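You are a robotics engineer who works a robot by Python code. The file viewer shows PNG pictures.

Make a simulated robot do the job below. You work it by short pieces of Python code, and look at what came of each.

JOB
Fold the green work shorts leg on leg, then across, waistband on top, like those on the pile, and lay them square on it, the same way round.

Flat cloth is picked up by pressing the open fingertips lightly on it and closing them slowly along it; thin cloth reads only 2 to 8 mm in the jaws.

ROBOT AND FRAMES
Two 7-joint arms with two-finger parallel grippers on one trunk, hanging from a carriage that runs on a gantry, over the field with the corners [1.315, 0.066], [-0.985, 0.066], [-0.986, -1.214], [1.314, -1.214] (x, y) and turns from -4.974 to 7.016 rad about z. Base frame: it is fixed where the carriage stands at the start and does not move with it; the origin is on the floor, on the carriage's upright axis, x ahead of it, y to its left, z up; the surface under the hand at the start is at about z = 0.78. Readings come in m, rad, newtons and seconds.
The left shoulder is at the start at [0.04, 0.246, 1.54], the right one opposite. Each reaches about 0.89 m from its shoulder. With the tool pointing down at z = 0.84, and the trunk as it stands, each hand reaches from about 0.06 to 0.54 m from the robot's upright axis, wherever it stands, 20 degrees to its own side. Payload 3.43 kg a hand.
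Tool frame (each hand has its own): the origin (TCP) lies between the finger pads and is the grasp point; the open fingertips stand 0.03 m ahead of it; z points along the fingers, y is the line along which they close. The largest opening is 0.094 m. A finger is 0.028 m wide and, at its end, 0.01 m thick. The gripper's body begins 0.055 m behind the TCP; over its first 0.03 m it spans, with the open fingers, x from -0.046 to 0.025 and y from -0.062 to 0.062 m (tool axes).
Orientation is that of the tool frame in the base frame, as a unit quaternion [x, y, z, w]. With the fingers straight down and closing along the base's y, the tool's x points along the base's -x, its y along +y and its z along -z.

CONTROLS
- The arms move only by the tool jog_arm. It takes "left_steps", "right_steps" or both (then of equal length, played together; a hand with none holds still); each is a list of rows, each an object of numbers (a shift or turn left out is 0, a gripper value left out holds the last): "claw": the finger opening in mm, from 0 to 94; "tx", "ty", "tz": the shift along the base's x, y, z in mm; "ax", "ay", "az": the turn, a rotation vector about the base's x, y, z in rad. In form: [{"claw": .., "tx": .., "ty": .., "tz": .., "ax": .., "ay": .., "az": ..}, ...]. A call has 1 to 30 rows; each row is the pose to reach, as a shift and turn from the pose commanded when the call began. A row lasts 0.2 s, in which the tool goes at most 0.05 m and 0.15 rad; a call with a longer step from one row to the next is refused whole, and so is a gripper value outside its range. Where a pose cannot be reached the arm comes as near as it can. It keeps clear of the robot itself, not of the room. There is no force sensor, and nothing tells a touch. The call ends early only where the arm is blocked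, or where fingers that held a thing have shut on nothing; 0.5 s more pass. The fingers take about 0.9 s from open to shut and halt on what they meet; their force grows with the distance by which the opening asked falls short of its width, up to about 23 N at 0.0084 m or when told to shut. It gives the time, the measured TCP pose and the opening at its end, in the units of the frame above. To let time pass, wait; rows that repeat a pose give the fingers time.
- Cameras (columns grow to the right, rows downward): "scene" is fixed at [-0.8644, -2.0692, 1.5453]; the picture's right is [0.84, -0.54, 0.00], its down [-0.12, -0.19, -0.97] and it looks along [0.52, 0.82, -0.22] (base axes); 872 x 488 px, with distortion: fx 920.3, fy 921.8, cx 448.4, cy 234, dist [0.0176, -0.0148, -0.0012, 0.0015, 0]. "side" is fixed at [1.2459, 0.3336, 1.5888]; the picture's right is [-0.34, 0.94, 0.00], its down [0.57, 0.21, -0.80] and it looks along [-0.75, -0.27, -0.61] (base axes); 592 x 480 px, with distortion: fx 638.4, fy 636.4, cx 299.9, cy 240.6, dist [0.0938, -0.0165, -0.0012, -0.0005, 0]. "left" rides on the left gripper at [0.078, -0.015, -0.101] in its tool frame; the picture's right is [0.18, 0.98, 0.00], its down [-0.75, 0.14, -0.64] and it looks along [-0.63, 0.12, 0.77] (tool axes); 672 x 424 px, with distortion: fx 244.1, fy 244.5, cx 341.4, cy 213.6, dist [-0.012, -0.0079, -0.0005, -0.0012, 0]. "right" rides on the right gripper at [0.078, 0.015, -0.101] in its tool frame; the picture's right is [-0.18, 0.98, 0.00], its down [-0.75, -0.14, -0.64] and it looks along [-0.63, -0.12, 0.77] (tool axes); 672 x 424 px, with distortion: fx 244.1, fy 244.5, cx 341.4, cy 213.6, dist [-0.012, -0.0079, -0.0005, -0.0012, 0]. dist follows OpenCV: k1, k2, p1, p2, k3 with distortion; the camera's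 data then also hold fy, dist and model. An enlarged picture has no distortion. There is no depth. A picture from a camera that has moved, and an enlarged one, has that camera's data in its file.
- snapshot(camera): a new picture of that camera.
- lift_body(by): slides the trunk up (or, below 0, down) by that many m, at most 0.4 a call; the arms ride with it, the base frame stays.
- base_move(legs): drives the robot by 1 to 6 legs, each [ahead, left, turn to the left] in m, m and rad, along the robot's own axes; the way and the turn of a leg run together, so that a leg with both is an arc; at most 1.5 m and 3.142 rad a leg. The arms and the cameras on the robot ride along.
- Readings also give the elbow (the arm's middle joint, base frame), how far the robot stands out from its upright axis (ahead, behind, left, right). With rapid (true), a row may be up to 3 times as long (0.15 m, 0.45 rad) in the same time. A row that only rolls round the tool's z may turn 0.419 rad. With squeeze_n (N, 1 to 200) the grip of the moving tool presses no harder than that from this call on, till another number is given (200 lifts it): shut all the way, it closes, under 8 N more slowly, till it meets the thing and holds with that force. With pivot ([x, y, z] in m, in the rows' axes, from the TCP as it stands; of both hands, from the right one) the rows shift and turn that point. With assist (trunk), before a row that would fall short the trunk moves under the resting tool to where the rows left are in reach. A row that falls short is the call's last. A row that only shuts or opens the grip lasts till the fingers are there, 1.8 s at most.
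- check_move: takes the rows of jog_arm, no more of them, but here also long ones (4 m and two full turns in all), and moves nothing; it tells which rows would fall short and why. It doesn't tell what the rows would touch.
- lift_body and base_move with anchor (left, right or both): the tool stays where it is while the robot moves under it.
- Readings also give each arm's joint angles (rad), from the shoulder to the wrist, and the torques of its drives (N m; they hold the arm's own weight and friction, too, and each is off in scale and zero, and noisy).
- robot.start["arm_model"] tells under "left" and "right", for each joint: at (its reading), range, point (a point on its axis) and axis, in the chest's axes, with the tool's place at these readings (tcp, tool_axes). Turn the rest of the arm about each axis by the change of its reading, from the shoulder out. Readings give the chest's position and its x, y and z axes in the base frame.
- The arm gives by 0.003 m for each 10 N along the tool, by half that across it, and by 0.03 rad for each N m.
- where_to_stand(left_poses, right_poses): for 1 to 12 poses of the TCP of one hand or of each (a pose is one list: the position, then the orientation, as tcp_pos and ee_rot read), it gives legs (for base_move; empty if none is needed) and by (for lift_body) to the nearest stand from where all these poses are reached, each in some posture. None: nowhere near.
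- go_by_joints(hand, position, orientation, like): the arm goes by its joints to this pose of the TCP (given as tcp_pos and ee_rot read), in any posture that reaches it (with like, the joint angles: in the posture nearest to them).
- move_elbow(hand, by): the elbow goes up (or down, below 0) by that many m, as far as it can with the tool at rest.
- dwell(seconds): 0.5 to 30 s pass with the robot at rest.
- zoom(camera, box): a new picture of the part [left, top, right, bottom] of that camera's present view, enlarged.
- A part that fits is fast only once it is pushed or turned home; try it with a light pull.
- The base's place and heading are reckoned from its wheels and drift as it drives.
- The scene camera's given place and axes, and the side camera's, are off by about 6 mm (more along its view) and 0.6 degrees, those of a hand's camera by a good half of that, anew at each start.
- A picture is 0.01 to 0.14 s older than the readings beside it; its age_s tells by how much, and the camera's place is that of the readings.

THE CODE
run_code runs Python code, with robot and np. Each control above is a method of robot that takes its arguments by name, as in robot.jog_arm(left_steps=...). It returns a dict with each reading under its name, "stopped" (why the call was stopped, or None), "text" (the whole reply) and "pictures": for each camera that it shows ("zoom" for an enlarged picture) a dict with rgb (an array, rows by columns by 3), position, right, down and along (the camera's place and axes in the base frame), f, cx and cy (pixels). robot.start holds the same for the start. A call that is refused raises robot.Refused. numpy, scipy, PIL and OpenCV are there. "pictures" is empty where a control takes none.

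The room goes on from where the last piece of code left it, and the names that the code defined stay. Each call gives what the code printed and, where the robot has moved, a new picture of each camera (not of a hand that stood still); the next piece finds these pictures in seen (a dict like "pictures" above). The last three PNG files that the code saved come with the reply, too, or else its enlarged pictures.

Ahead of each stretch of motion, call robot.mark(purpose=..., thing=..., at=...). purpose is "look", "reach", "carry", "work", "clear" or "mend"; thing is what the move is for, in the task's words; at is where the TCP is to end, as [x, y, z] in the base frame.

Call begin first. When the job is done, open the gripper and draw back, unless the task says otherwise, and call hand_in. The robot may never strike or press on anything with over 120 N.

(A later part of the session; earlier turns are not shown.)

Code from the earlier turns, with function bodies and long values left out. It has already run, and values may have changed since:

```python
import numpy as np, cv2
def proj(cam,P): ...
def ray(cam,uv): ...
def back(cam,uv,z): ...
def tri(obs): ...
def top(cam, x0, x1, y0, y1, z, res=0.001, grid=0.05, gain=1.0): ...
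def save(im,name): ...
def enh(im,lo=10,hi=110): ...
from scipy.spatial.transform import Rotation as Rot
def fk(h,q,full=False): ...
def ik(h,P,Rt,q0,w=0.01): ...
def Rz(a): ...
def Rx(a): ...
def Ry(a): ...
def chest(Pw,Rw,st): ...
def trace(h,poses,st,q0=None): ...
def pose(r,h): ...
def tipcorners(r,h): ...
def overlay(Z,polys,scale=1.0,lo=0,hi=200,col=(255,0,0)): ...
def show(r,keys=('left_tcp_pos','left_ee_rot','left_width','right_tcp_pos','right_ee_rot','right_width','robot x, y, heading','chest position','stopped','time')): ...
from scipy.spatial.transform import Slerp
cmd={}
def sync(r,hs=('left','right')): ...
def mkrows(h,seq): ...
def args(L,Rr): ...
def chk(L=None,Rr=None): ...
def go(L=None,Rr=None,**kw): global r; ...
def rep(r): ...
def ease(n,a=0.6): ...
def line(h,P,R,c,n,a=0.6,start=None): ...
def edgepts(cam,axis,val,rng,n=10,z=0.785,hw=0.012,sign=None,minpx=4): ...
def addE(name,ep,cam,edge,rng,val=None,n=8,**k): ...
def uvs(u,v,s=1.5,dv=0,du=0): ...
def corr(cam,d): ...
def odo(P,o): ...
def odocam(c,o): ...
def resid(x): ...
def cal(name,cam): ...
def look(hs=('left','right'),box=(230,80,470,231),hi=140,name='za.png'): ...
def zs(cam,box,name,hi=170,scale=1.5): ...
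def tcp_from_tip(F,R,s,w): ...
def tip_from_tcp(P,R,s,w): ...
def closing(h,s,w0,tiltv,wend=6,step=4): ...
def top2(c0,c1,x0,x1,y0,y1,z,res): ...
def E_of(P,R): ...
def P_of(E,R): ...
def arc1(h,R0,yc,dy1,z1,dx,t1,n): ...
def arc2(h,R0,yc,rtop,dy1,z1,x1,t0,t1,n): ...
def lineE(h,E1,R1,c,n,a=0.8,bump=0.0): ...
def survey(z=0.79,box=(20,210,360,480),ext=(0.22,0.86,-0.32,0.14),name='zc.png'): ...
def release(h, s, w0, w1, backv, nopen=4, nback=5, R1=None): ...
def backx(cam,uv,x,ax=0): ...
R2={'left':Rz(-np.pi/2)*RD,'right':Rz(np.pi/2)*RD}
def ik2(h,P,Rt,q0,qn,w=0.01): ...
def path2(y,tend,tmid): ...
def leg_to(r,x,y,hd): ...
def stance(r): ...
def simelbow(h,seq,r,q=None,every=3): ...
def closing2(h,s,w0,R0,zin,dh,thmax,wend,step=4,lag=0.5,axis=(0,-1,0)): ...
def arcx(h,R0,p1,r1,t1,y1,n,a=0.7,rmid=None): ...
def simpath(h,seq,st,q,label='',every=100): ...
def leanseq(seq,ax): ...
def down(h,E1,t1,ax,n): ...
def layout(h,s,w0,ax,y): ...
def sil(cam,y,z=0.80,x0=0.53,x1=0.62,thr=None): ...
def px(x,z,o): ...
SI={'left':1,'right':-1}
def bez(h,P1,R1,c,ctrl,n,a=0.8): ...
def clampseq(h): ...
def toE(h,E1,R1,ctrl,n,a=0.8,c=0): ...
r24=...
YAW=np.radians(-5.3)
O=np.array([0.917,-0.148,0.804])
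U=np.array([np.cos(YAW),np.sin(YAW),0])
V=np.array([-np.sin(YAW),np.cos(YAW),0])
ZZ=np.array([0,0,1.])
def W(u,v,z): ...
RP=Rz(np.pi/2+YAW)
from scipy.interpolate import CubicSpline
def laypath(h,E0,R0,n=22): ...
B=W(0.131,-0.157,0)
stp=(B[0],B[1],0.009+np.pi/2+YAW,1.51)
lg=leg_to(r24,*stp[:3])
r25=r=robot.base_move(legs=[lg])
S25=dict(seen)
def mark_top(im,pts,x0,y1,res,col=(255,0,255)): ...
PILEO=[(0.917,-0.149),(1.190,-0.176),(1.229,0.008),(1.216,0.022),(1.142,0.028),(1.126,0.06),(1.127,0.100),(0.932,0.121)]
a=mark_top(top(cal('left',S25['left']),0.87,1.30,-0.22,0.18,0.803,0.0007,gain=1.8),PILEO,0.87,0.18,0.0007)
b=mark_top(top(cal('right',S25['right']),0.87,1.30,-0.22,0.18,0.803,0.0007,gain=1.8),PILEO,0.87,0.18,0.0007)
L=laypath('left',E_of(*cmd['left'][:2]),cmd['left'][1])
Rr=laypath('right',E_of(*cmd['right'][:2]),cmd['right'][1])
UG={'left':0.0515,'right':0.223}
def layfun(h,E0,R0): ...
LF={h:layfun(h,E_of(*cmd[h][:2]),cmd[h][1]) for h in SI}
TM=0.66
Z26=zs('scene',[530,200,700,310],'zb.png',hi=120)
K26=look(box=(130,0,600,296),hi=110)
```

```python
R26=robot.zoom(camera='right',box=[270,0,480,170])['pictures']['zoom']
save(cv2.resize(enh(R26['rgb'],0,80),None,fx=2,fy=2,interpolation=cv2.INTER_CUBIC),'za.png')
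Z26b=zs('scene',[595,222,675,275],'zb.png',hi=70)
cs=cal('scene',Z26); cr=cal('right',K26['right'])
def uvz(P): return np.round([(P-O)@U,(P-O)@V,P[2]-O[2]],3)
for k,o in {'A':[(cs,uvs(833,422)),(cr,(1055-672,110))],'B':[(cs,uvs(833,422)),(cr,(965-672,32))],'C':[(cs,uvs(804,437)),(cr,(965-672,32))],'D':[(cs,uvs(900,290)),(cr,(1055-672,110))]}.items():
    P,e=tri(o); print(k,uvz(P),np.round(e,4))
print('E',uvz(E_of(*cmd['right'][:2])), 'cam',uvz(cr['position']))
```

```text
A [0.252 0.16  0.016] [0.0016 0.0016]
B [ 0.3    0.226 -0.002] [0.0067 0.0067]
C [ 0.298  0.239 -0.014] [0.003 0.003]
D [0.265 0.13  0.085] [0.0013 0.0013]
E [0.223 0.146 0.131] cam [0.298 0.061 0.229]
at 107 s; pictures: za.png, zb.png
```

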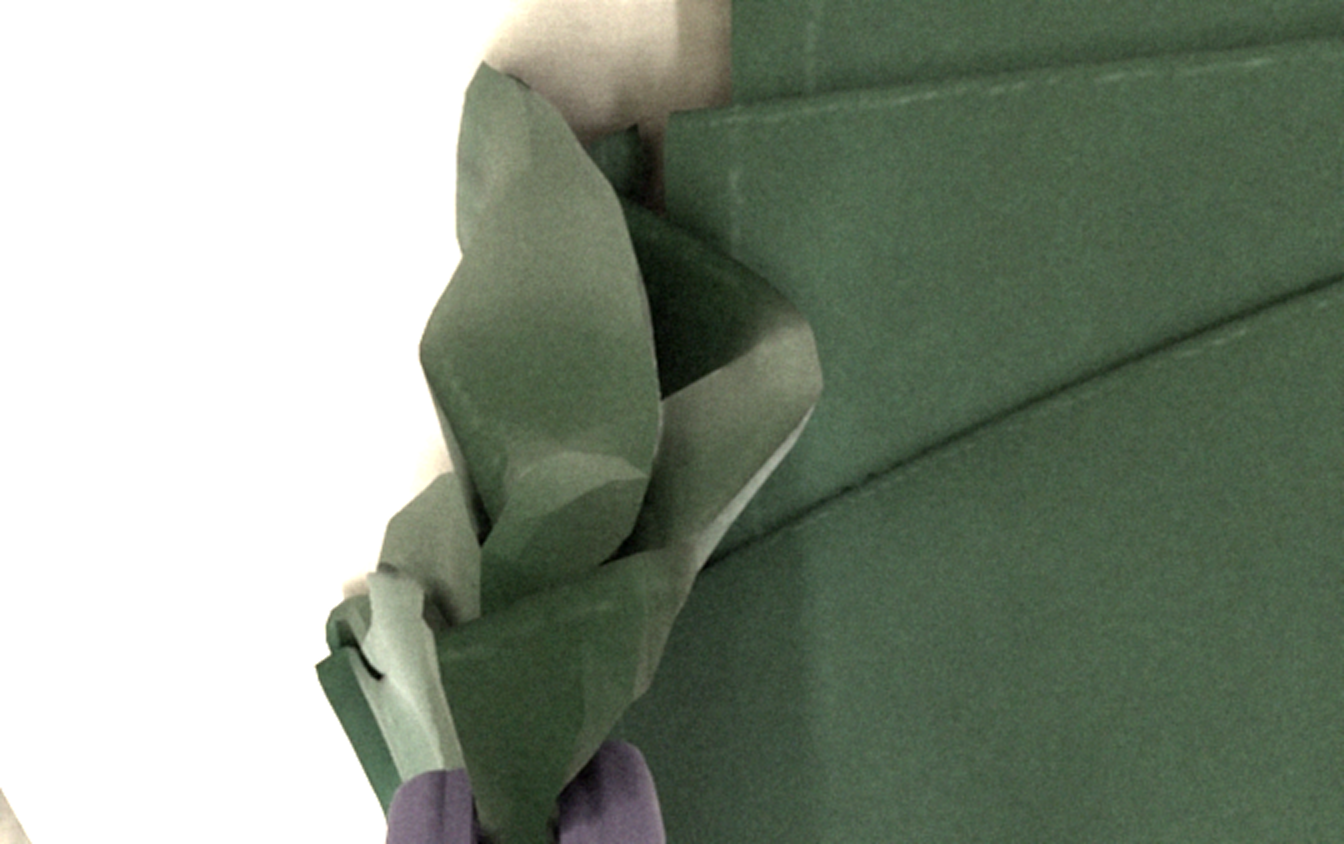

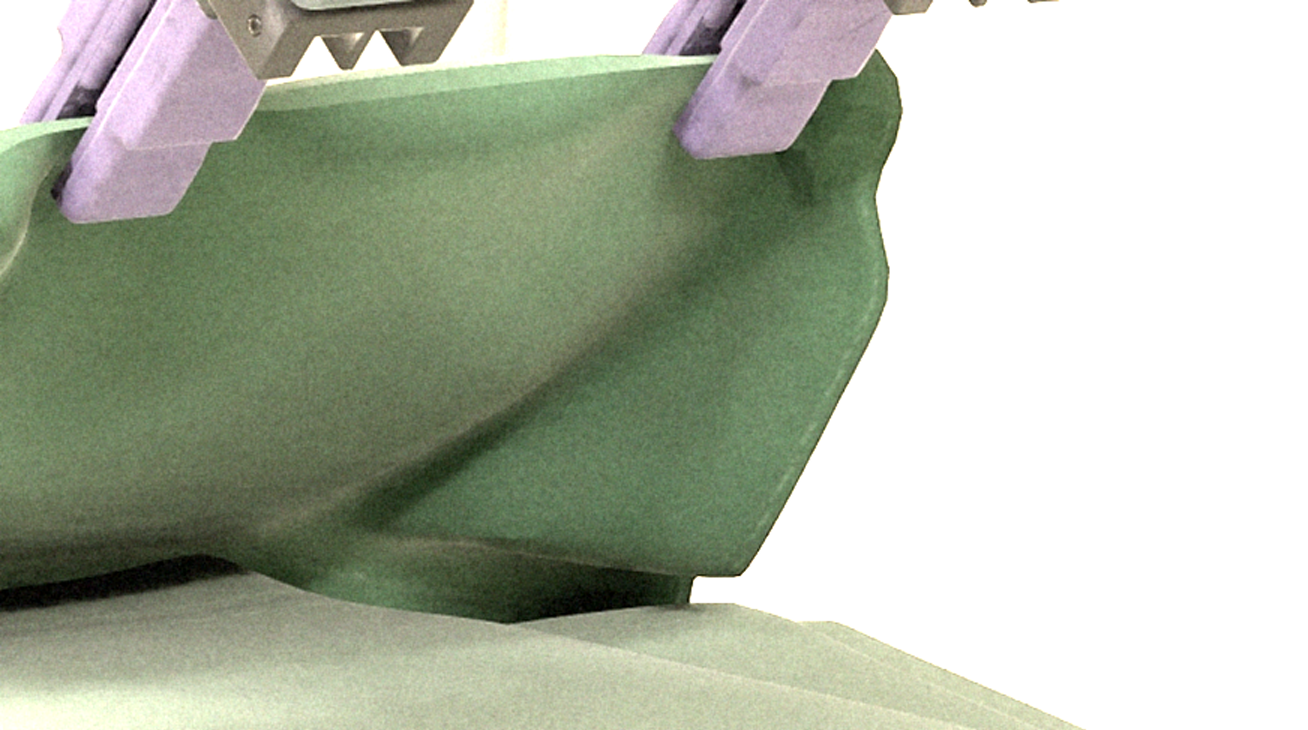

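```python
cs2=cal('scene',Z26b); cr2=cal('right',R26)
for k,o in {'flare':[(cs2,uvs(886,290)),(cr2,uvs(818,370,2))],'bend':[(cs2,uvs(742,573)),(cr2,uvs(620,200,2))],'end':[(cs2,uvs(688,605)),(cr2,uvs(637,126,2))],'end2':[(cs2,uvs(742,573)),(cr2,uvs(637,126,2))],'upper leg':[(cs2,uvs(742,573)),(cr2,uvs(484,65,2))]}.items():
    P,e=tri(o); print(k,uvz(P),np.round(e,4))
for z in (0.78,0.79,0.80,0.82): print(z,'end',uvz(back(cr2,uvs(637,126,2),z)),'upper leg tip',uvz(back(cr2,uvs(484,65,2),z)))
print('pile hem corner',uvz(back(cr2,uvs(668,113,2),0.80)))
```

```text
flare [0.263 0.128 0.088] [0.0015 0.0015]
bend [0.277 0.198 0.006] [0.0048 0.0048]
end [ 0.281  0.21  -0.009] [0.0033 0.0033]
end2 [0.284 0.2   0.002] [0.0001 0.0001]
upper leg [ 0.301  0.228 -0.003] [0.0062 0.0062]
0.78 end [ 0.283  0.216 -0.024] upper leg tip [ 0.297  0.25  -0.024]
0.79 end [ 0.283  0.21  -0.014] upper leg tip [ 0.297  0.243 -0.014]
0.8 end [ 0.284  0.204 -0.004] upper leg tip [ 0.297  0.236 -0.004]
0.82 end [0.285 0.191 0.016] upper leg tip [0.297 0.221 0.016]
pile hem corner [ 0.285  0.197 -0.004]
at 107 s; pictures: none, as the robot has not moved
```

```python
def rest(h,n=13):
    a=[LF[h](t) for t in np.linspace(TM,1,30)]; R1=a[-1][1]
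    Es=[E_of(p,R) for p,R,_ in a]+[W(UG[h],0.052-0.023*s,0.032-0.013*np.sin(s*np.pi/2)) for s in np.linspace(0,1,8)[1:]]
    Rs=[R for _,R,_ in a]+[R1]*7
    Es=np.array(Es); s=np.r_[0,np.cumsum(np.linalg.norm(np.diff(Es,axis=0),axis=1))]; s/=s[-1]
    sl=Slerp(s,Rot.concatenate(Rs)); seq=[]
    for t in np.clip(ease(n,0.7),0,1):
        R=sl(t); seq.append((P_of([np.interp(t,s,Es[:,i]) for i in range(3)],R),R,0))
    return seq
L=rest('left'); Rr=rest('right'); t=chk(L,Rr)
if 'every row' in t:
    r27=go(L,Rr); print(r['stands out'],r['right_elbow'])
    Z27=zs('scene',[535,225,705,315],'zb.png',hi=120)
    K27=look(box=(130,0,600,296),hi=100)
```

```text
every row is in reach
t 109.6 stopped None chest [ 1.0167 -0.3094  1.5099]
left [ 0.9697 -0.1446  0.8438] err mm [0.8 1.7 1. ] rot err [ 0.005 -0.    -0.004] w 8.1
   q [-0.16  0.25 -1.61  1.21  1.26 -0.46 -0.88] tau [-5.22 -2.87 -2.8   2.54  0.28 -0.11  0.  ]
right [ 1.1399 -0.1609  0.8436] err mm [0.3 1.3 0.8] rot err [0.005 0.002 0.001] w 8.4
   q [-0.12  0.37 -1.68  1.28  1.28 -0.49 -0.81] tau [-0.92  0.42 -1.5   4.58  0.99  0.15  0.07]
["left joints allow a turn about the tool's z of: [2.443, -4.538]", "right joints allow a turn about the tool's z of: [4.538, -2.443]"]
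[0.27, 0.11, 0.37, 0.41] [1.354, -0.342, 1.185]
at 111 s; pictures: scene, right, left, side, zb.png, za.png
```

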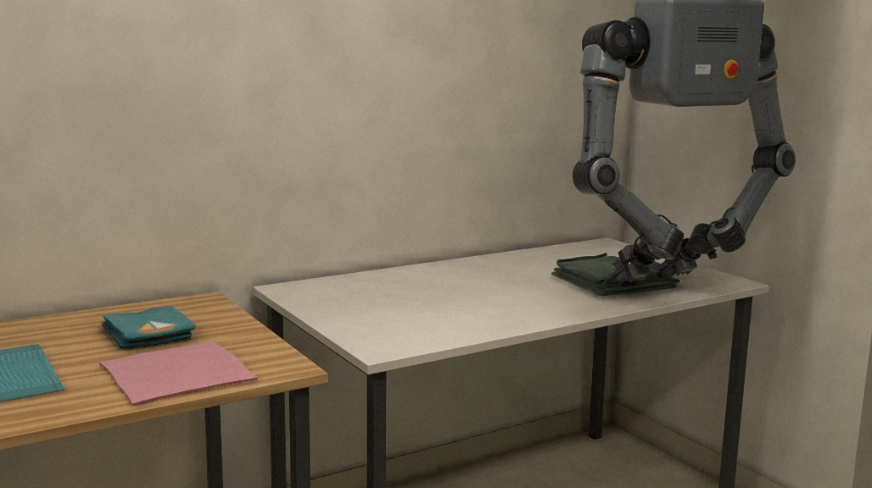

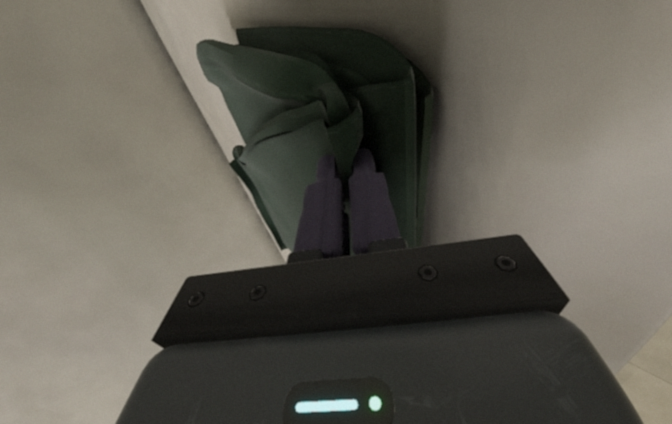

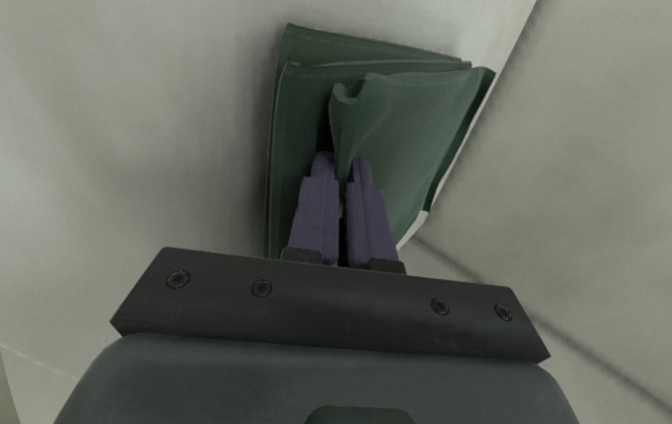

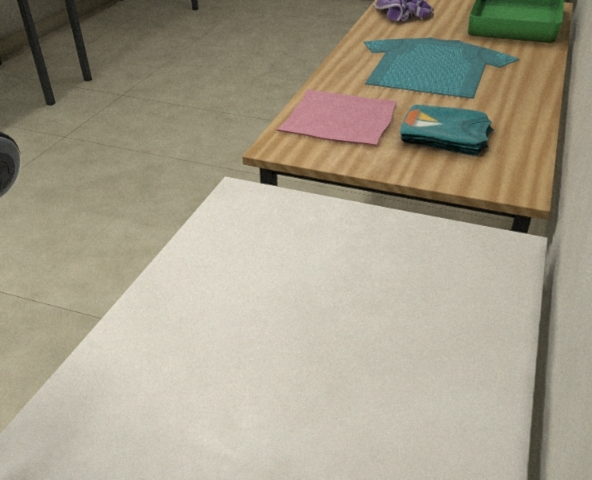

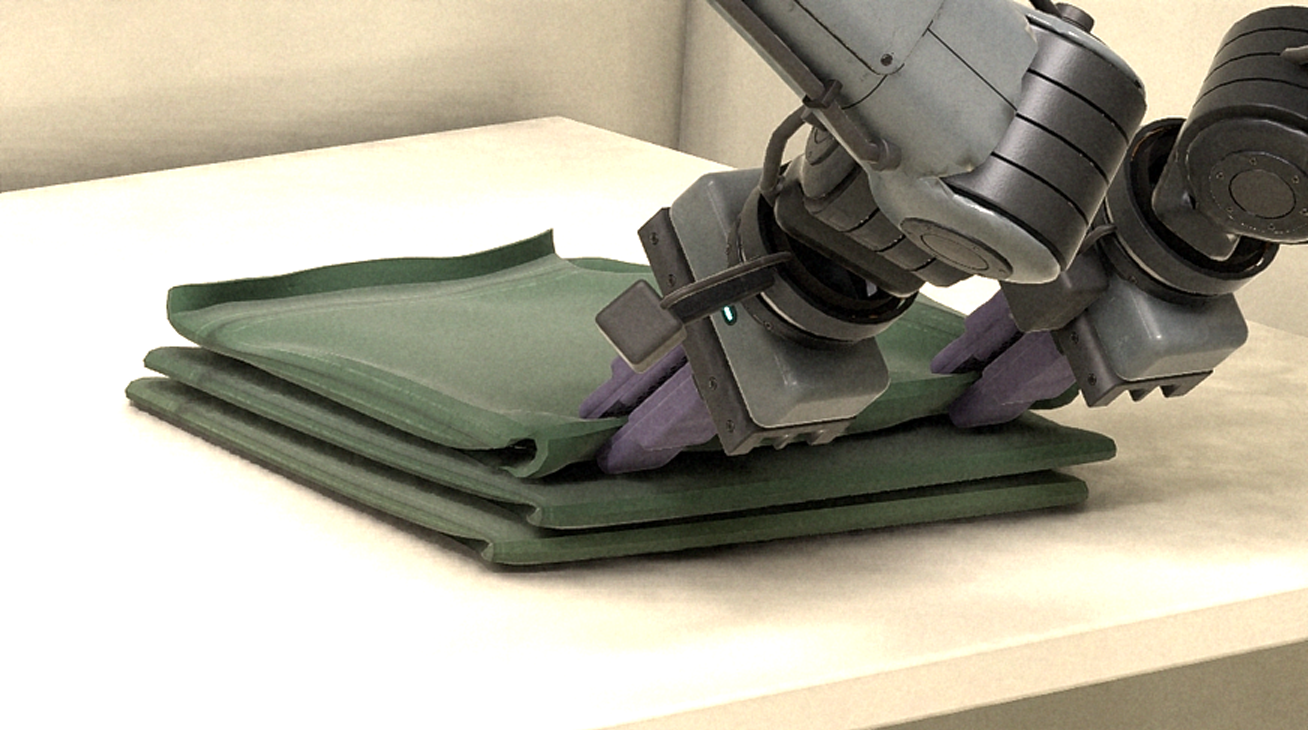

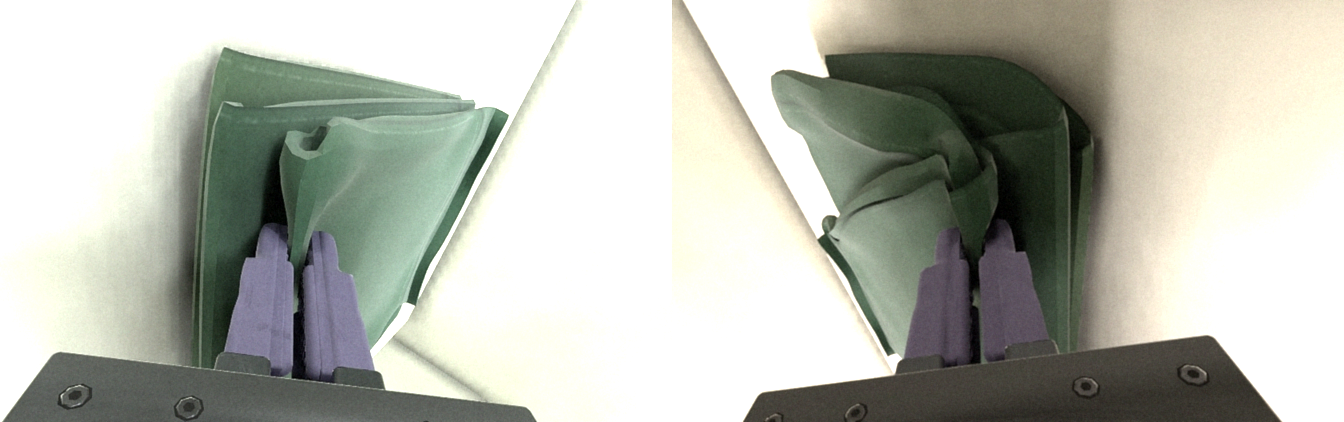

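```python
cs=cal('scene',Z27); cl=cal('left',K27['left']); cr=cal('right',K27['right'])
for k,o in {'mine fold/mid':[(cs,uvs(530,476)),(cl,(291,131))],'mine waist/mid':[(cs,uvs(168,315)),(cl,(487,108))],'pile fold/mid':[(cs,uvs(540,510)),(cl,(221,103))],'pile waist/mid':[(cs,uvs(146,360)),(cl,(474,103))],
 'mine waist/outer lip':[(cs,uvs(552,230)),(cr,(819-672,238)),(cl,(411,304))]}.items():
    P,e=tri(o); print(k,uvz(P),np.round(e,4))
R27=robot.zoom(camera='right',box=[180,15,440,179])['pictures']['zoom']
save(cv2.resize(enh(R27['rgb'],0,70),None,fx=2,fy=2,interpolation=cv2.INTER_CUBIC),'za.png')
L27=robot.zoom(camera='left',box=[260,10,520,174])['pictures']['zoom']
save(cv2.resize(enh(L27['rgb'],0,90),None,fx=2,fy=2,interpolation=cv2.INTER_CUBIC),'zb.png')
```

```text
mine fold/mid [0.004 0.023 0.012] [0.001 0.001]
mine waist/mid [-0.004  0.257  0.016] [0.0021 0.0021]
pile fold/mid [-0.004  0.002  0.004] [0.0017 0.0017]
pile waist/mid [-0.004  0.272 -0.003] [0.0016 0.0016]
mine waist/outer lip [0.178 0.244 0.038] [0.0014 0.0008 0.0022]
at 112 s; pictures: za.png, zb.png
```

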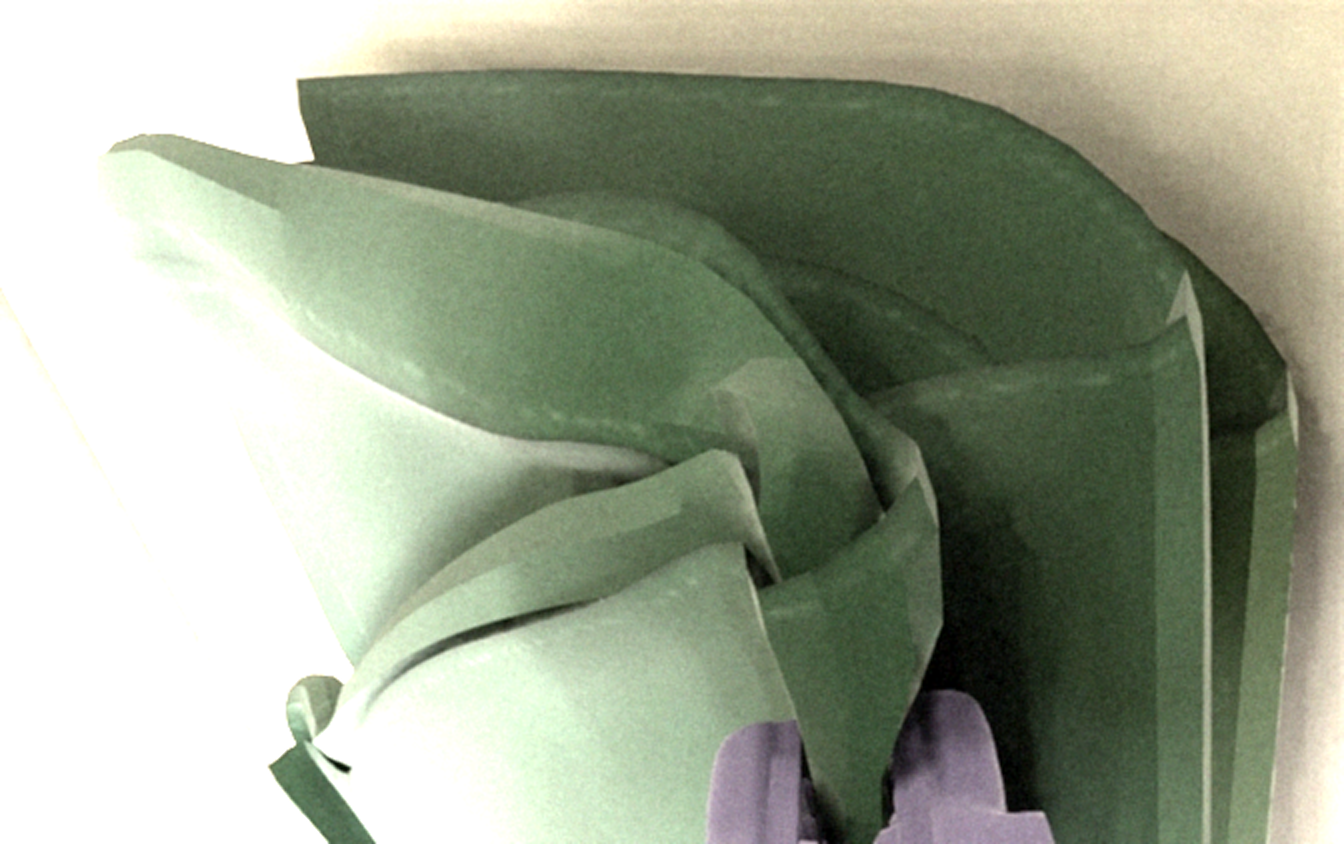

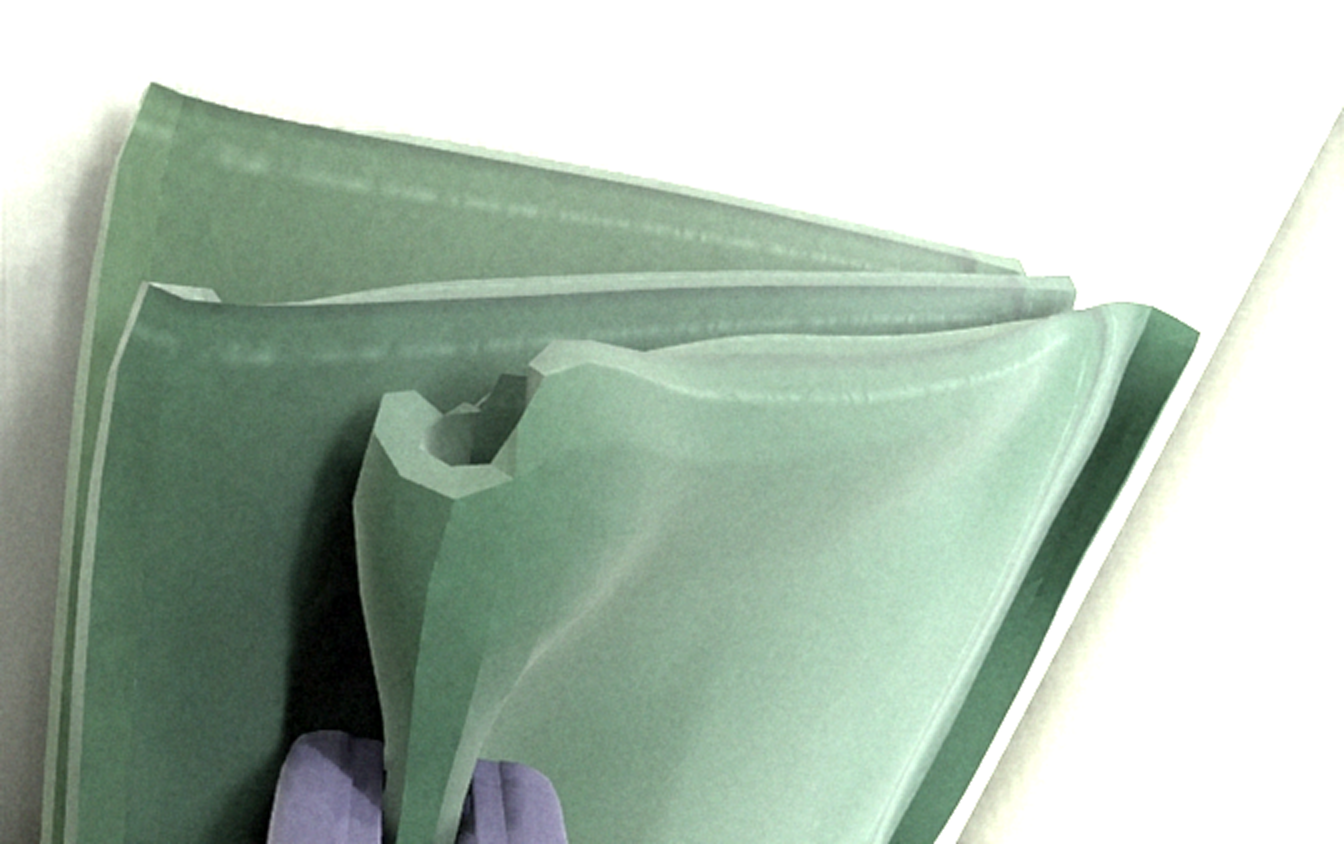

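```python
cr2=cal('right',R27)
for nm,p,zs_ in (('upper leg hem corner',(105,152),(0.01,0.02,0.03,0.04)),('upper leg edge mid',(500,205),(0.01,0.02,0.03)),('lower flare',(700,212),(0.005,0.01,0.02)),('lower last seen',(515,203),(0.0,0.005,0.01,0.02)),('pile hem',(299,80),(-0.01,-0.005))):
    print(nm,[uvz(back(cr2,uvs(*p,2),O[2]+z)).tolist() for z in zs_])
Z27b=robot.zoom(camera='scene',box=[600,245,690,295])['pictures']['zoom']
im=overlay(cal('scene',Z27b),[np.array([W(0.302,0.22,z),W(0.295,0.08,z),W(0.275,0.03,z),W(0.295,0.08,z)]) for z in (0.005,0.035)],1.5,hi=100)
save(im,'za.png')
```

```text
upper leg hem corner [[0.3, 0.251, 0.01], [0.3, 0.214, 0.02], [0.3, 0.176, 0.03], [0.3, 0.138, 0.04]]
upper leg edge mid [[0.285, 0.093, 0.01], [0.287, 0.074, 0.02], [0.288, 0.054, 0.03]]
lower flare [[0.282, 0.058, 0.005], [0.283, 0.05, 0.01], [0.285, 0.036, 0.02]]
lower last seen [[0.284, 0.108, 0.0], [0.284, 0.098, 0.005], [0.285, 0.089, 0.01], [0.287, 0.07, 0.02]]
pile hem [[0.303, 0.19, -0.01], [0.303, 0.178, -0.005]]
at 112 s; pictures: za.png
```

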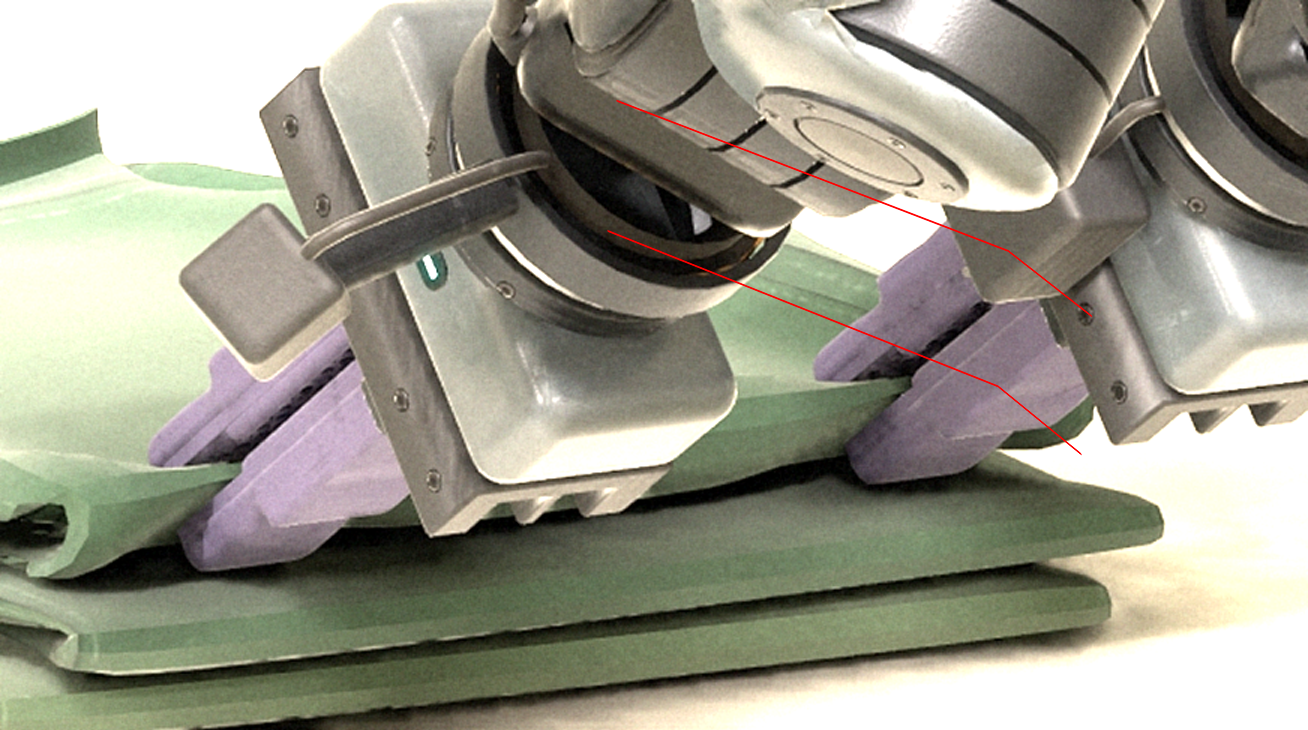

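```python
import inspect
print(cmd)
print(O,U,V)
s1=robot.snapshot(camera='scene'); s2=robot.snapshot(camera='left'); s3=robot.snapshot(camera='right')
from PIL import Image
Image.fromarray(s1['pictures']['scene']['rgb']).save('/tmp/a_scene.png')
Image.fromarray(s2['pictures']['left']['rgb']).save('/tmp/a_left.png')
Image.fromarray(s3['pictures']['right']['rgb']).save('/tmp/a_right.png')
```

```text
{'left': [array([ 0.96887668, -0.14632312,  0.84279949]), Rotation.from_matrix(array([[-9.95724698e-01,  6.09630309e-02,  6.93962124e-02],
                            [ 9.23705874e-02,  6.57161519e-01,  7.48068455e-01],
                            [-6.93889390e-18,  7.51280405e-01, -6.59983146e-01]])), 0], 'right': [array([ 1.13964347, -0.16216468,  0.84279949]), Rotation.from_matrix(array([[ 9.95724698e-01, -6.09630309e-02,  6.93962124e-02],
                            [-9.23705874e-02, -6.57161519e-01,  7.48068455e-01],
                            [-1.80411242e-16, -7.51280405e-01, -6.59983146e-01]])), 0]}
[ 0.917 -0.148  0.804] [ 0.9957247  -0.09237059  0.        ] [0.09237059 0.9957247  0.        ]
at 112 s; pictures: a_scene.png, a_left.png, a_right.png
```

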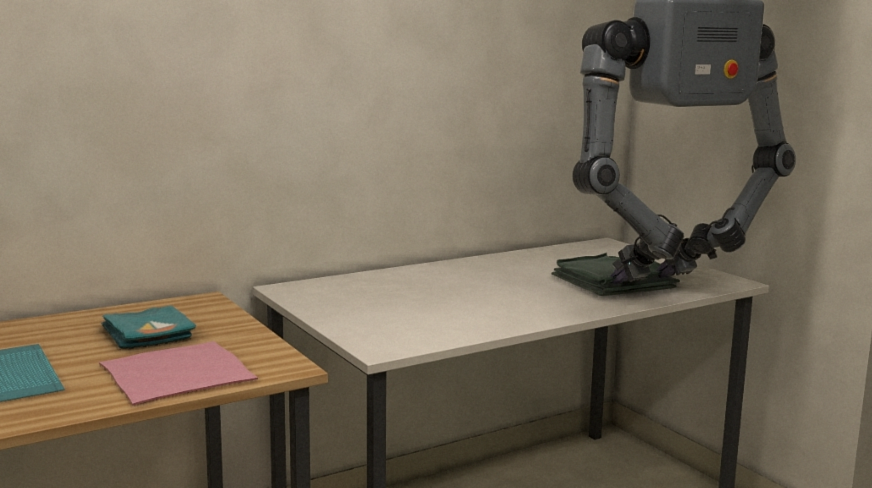

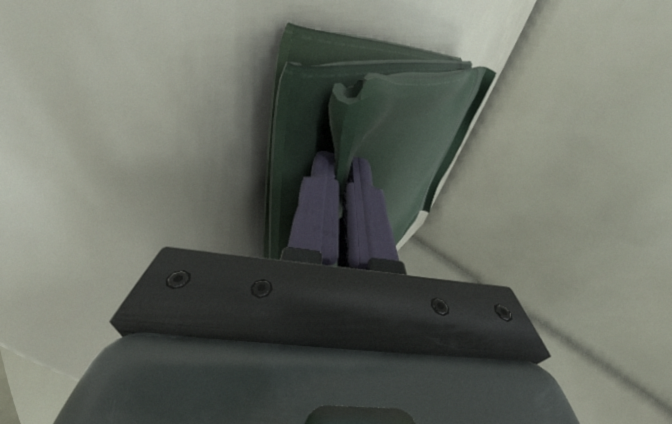

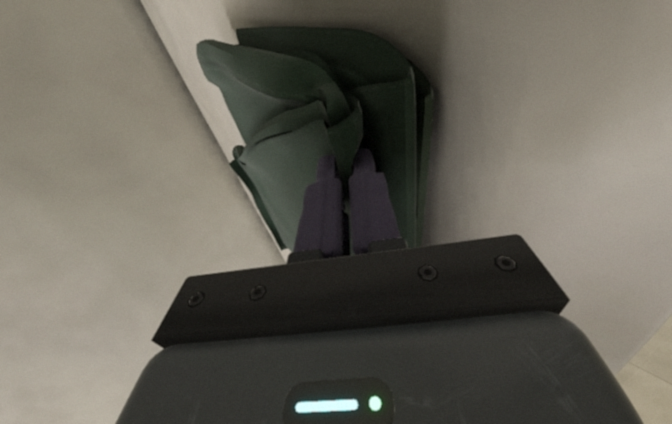

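```python
Z=look(box=(170,10,500,218),hi=130,name='za.png')
zs('scene',[535,225,705,315],'zb.png')
def plan_rel(out_r=0.05):
    seqs={}
    for h in ('left','right'):
        s=release(h,-SI[h],8.2,34,None,nopen=3,nback=0)
        Pb,R,w=s[-1]
        # flowing path: first back along the pile, then up
        P1=Pb-0.055*V+np.array([0,0,0.008])
        P2=Pb-0.085*V+np.array([0,0,0.11])+(out_r*U if h=='right' else -0.02*U)
        C1=Pb-0.07*V+np.array([0,0,0.010])
        C2=Pb-0.085*V+np.array([0,0,0.03])
        for t in ease(10,0.8):
            P=(1-t)**3*Pb+3*t*(1-t)**2*C1+3*t*t*(1-t)*C2+t**3*P2
            s.append((P,R,w))
        seqs[h]=s
    return seqs
sq=plan_rel()
for h in sq:
    print(h)
    for P,R,w in sq[h]:
        print(np.round(uvz(tip_from_tcp(P,R,-SI[h],w)),3),np.round(uvz(tip_from_tcp(P,R,SI[h],w)),3),round(w,1))
chk(sq['left'],sq['right'])
```

```text
left
[0.051 0.023 0.013] [0.051 0.035 0.025] 16.8
[0.051 0.023 0.013] [0.051 0.04  0.032] 25.4
[0.051 0.023 0.013] [0.051 0.046 0.038] 34.0
[0.051 0.026 0.016] [0.051 0.049 0.041] 34
[0.051 0.018 0.017] [0.051 0.04  0.043] 34
[0.051 0.003 0.02 ] [0.051 0.025 0.046] 34
[ 0.051 -0.014  0.025] [0.051 0.008 0.051] 34
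[ 0.051 -0.03   0.033] [ 0.051 -0.008  0.059] 34
[ 0.049 -0.042  0.045] [ 0.049 -0.02   0.07 ] 34
[ 0.046 -0.051  0.06 ] [ 0.046 -0.028  0.086] 34
[ 0.042 -0.056  0.079] [ 0.042 -0.033  0.105] 34
[ 0.038 -0.058  0.099] [ 0.038 -0.036  0.125] 34
[ 0.034 -0.059  0.116] [ 0.034 -0.036  0.142] 34
[ 0.031 -0.059  0.126] [ 0.031 -0.036  0.151] 34
right
[0.223 0.023 0.013] [0.223 0.035 0.025] 16.8
[0.223 0.023 0.013] [0.223 0.04  0.032] 25.4
[0.223 0.023 0.013] [0.223 0.046 0.038] 34.0
[0.223 0.026 0.016] [0.223 0.049 0.041] 34
[0.223 0.018 0.017] [0.223 0.04  0.043] 34
[0.223 0.003 0.02 ] [0.223 0.025 0.046] 34
[ 0.224 -0.014  0.025] [0.224 0.008 0.051] 34
[ 0.225 -0.03   0.033] [ 0.225 -0.008  0.059] 34
[ 0.229 -0.042  0.045] [ 0.229 -0.02   0.07 ] 34
[ 0.236 -0.051  0.06 ] [ 0.236 -0.028  0.086] 34
[ 0.246 -0.056  0.079] [ 0.246 -0.033  0.105] 34
[ 0.257 -0.058  0.099] [ 0.257 -0.036  0.125] 34
[ 0.267 -0.059  0.116] [ 0.267 -0.036  0.142] 34
[ 0.273 -0.059  0.126] [ 0.273 -0.036  0.151] 34
every row is in reach
at 112 s; pictures: scene, side, za.png, zb.png
```

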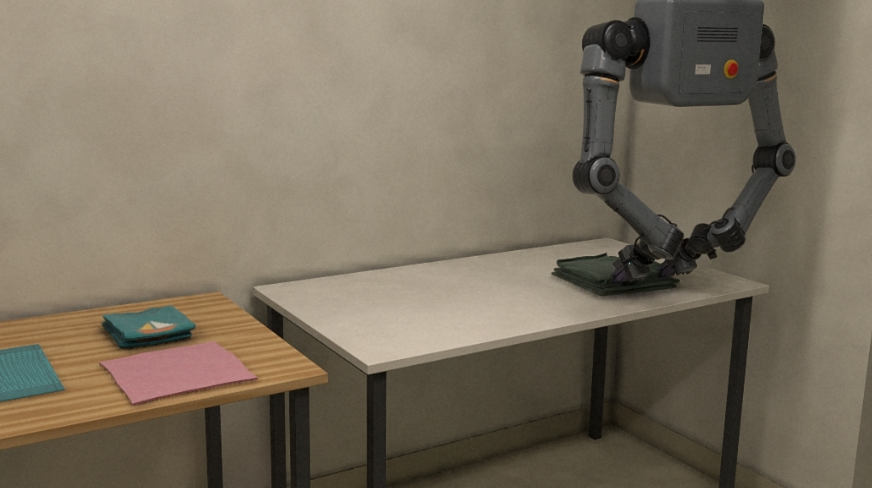

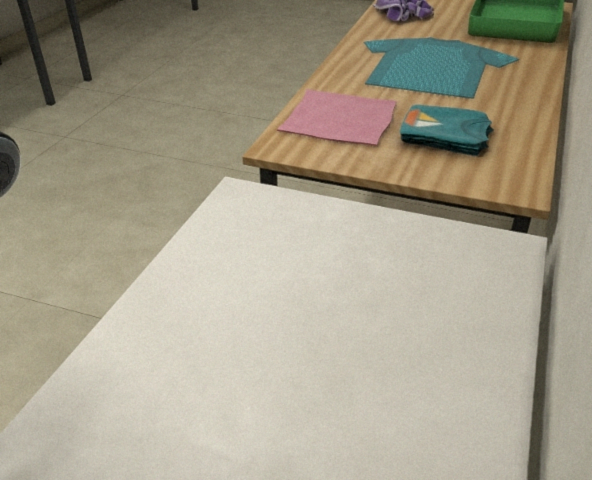

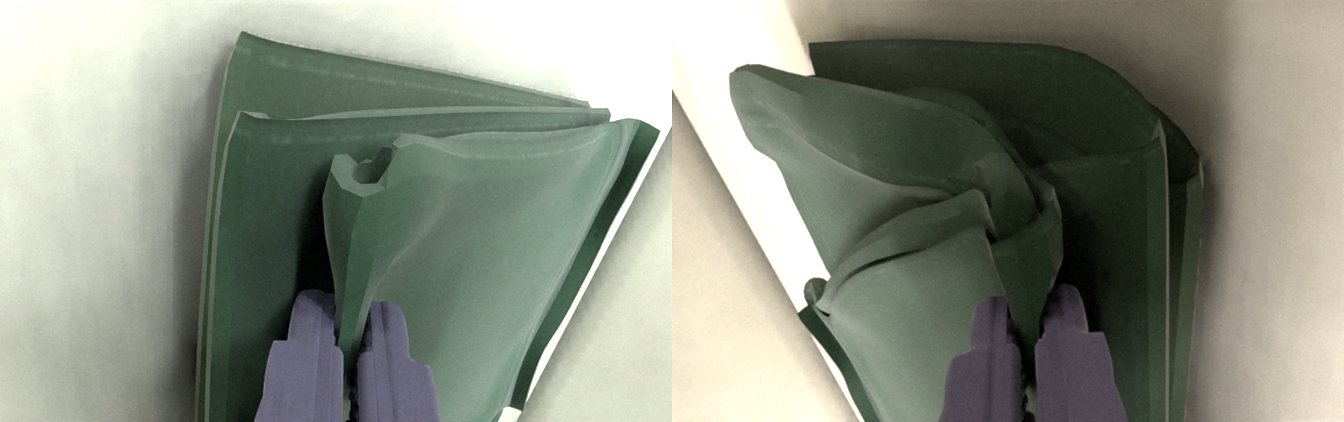

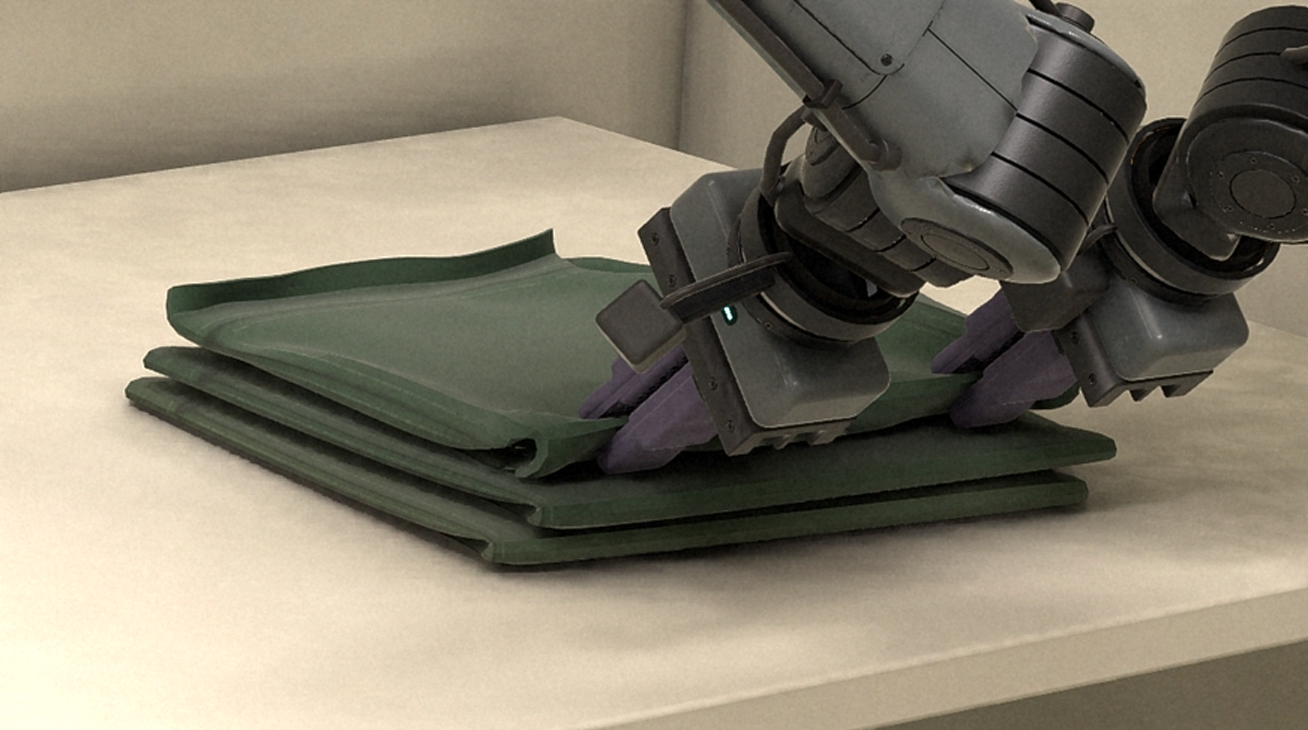

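```python
robot.mark(purpose='clear',thing='green work shorts',at=[float(x) for x in sq['right'][-1][0]])
go(sq['left'][:4],sq['right'][:4])
print({k:v for k,v in r.items() if 'open' in k or 'claw' in k or 'grip' in k})
print(r['text'][:600])
zs('scene',[535,225,705,315],'zb.png')
Z=look(box=(170,10,500,218),hi=130,name='za.png')
```

```text
t 113.3 stopped None chest [ 1.0167 -0.31    1.5104]
left [ 0.9696 -0.138   0.8527] err mm [-0.1 -0.2  0.2] rot err [-0.002  0.001 -0.002] w 33.6
   q [-0.15  0.27 -1.61  1.26  1.26 -0.48 -0.91] tau [-0.57 -3.75 -2.44  3.41  0.95  0.67 -0.07]
right [ 1.1407 -0.1538  0.8528] err mm [ 0.3 -0.1  0.3] rot err [ 0.002 -0.002 -0.001] w 33.9
   q [-0.13  0.39 -1.64  1.34  1.27 -0.49 -0.86] tau [-0.06  0.   -1.25  5.12  1.18  0.53  0.09]
["left joints allow a turn about the tool's z of: [2.269, -4.538]", "right joints allow a turn about the tool's z of: [4.538, -2.269]"]
{}
time: 113.3
left_tcp_pos: [0.9696, -0.138, 0.8527]
left_ee_rot: [0.043, 0.91, 0.411, 0.019]
left_width: 0.0336
left_joint angles: [-0.147, 0.267, -1.609, 1.264, 1.265, -0.483, -0.911]
left_joint torques: [-0.57, -3.75, -2.44, 3.41, 0.95, 0.67, -0.07]
left_elbow: [0.711, -0.293, 1.179]
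right_tcp_pos: [1.1407, -0.1538, 0.8528]
right_ee_rot: [0.91, -0.042, 0.02, -0.413]
right_width: 0.0339
right_joint angles: [-0.126, 0.386, -1.644, 1.339, 1.271, -0.49, -0.855]
right_joint torques: [-0.06, 0.0, -1.25, 5.12, 1.18, 0.53, 0.09]
right_elbow: [1.36, -0.344, 1.188]
left joints allow a turn about the to
at 113 s; pictures: scene, right, left, side, zb.png, za.png
```

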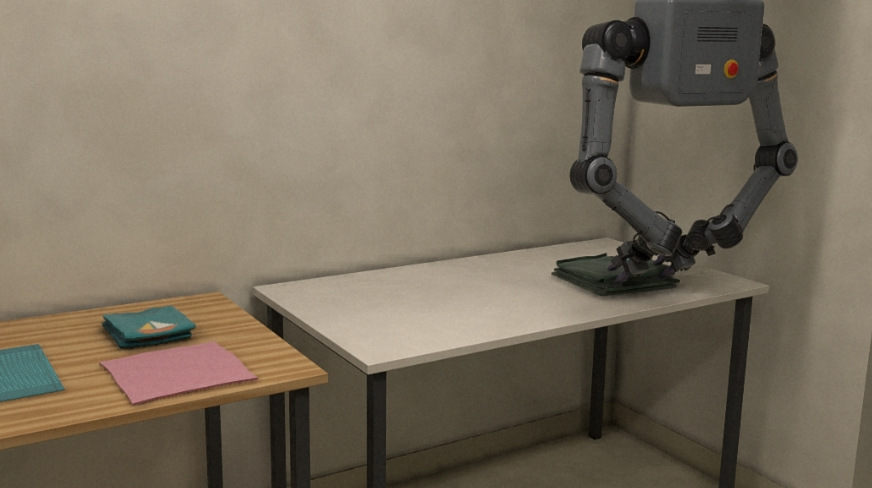

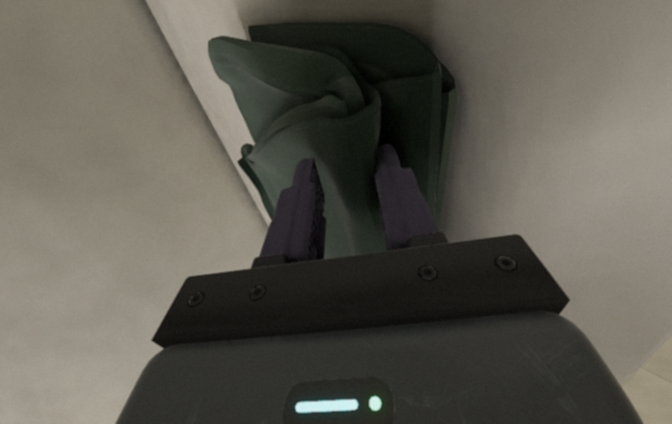

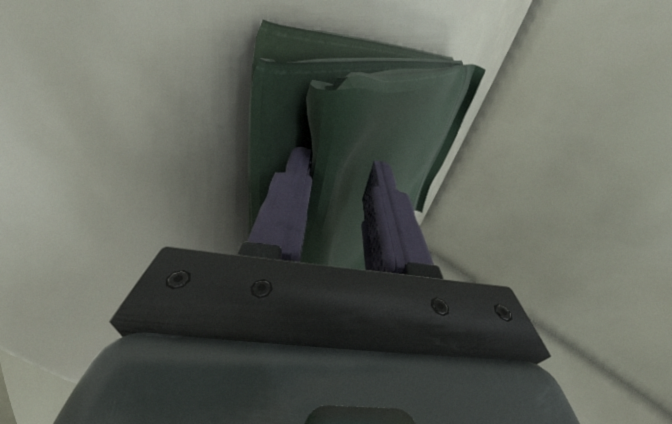

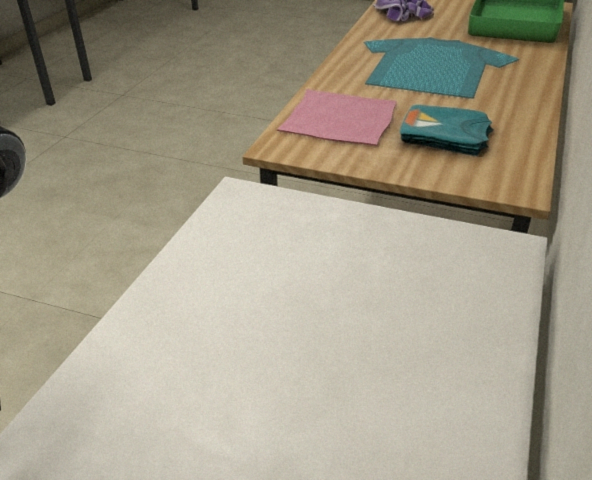

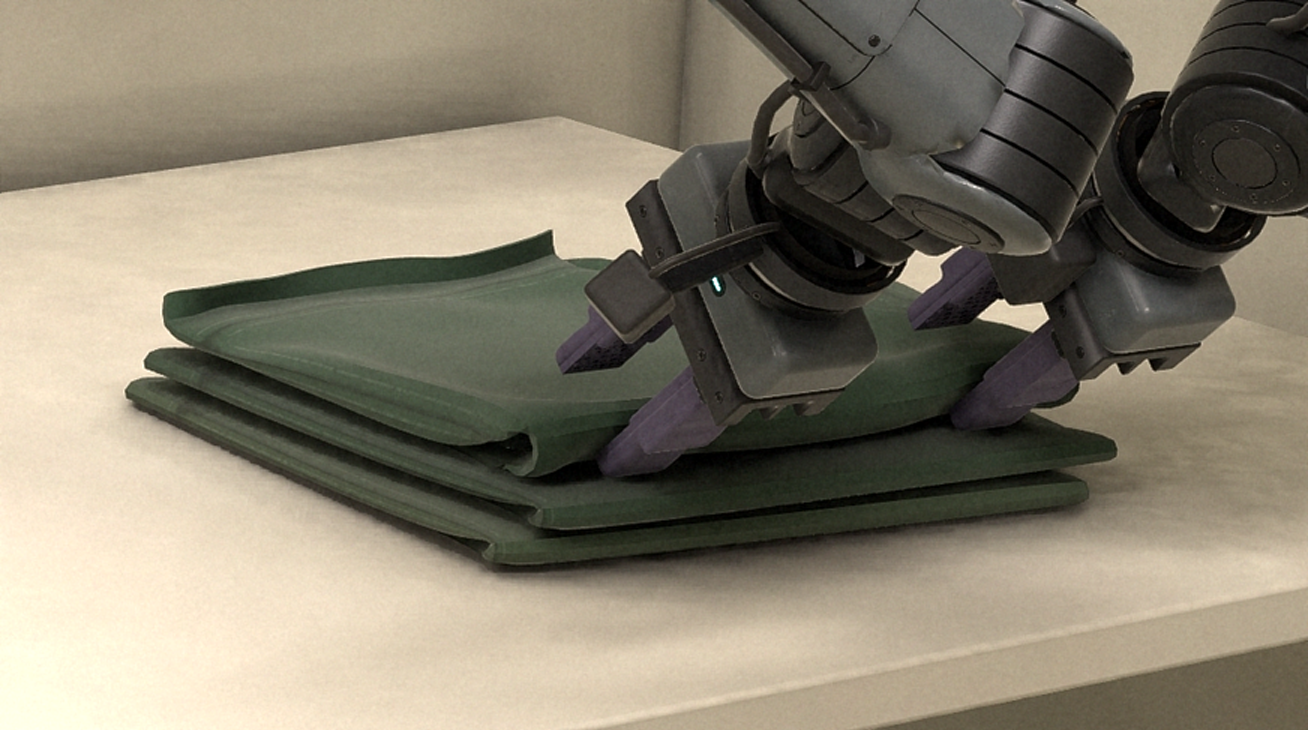

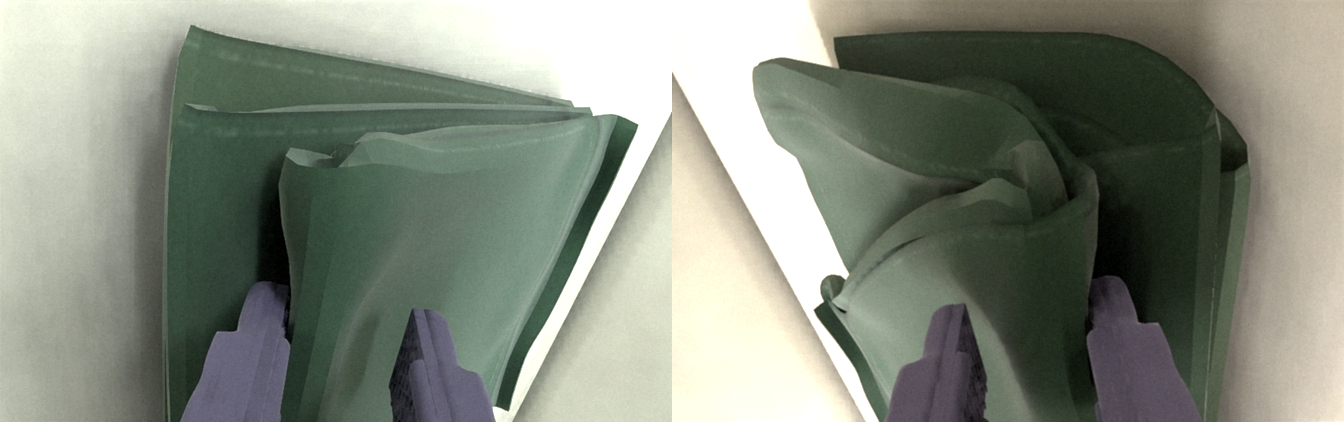

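```python
t=chk(sq['left'][4:],sq['right'][4:])
if 'every row' in t:
    go(sq['left'][4:],sq['right'][4:])
    r28=r
    zs('scene',[535,225,705,315],'zb.png')
    Z=look(box=(150,0,500,230),hi=130,name='za.png')
```

```text
every row is in reach
t 115.7 stopped None chest [ 1.0166 -0.3099  1.5109]
left [ 0.9416 -0.2206  0.9622] err mm [-0.3  0.  -0.3] rot err [-0.002  0.001 -0.002] w 33.6
   q [-0.66  0.38 -1.24  1.77  1.23 -0.12 -1.39] tau [-1.006e+01 -2.550e+00 -4.920e+00  3.320e+00  1.800e-01  1.030e+00
 -1.000e-02]
right [ 1.1825 -0.2421  0.963 ] err mm [0.1 0.8 0.5] rot err [ 0.002 -0.001  0.002] w 33.9
   q [-0.68  0.59 -1.22  1.87  1.22 -0.14 -1.26] tau [-4.99  1.63 -3.51  5.29  0.56  0.72  0.2 ]
["left joints allow a turn about the tool's z of: [1.571, -4.712]", "right joints allow a turn about the tool's z of: [4.538, -1.745]"]
at 116 s; pictures: scene, right, left, side, zb.png, za.png
```

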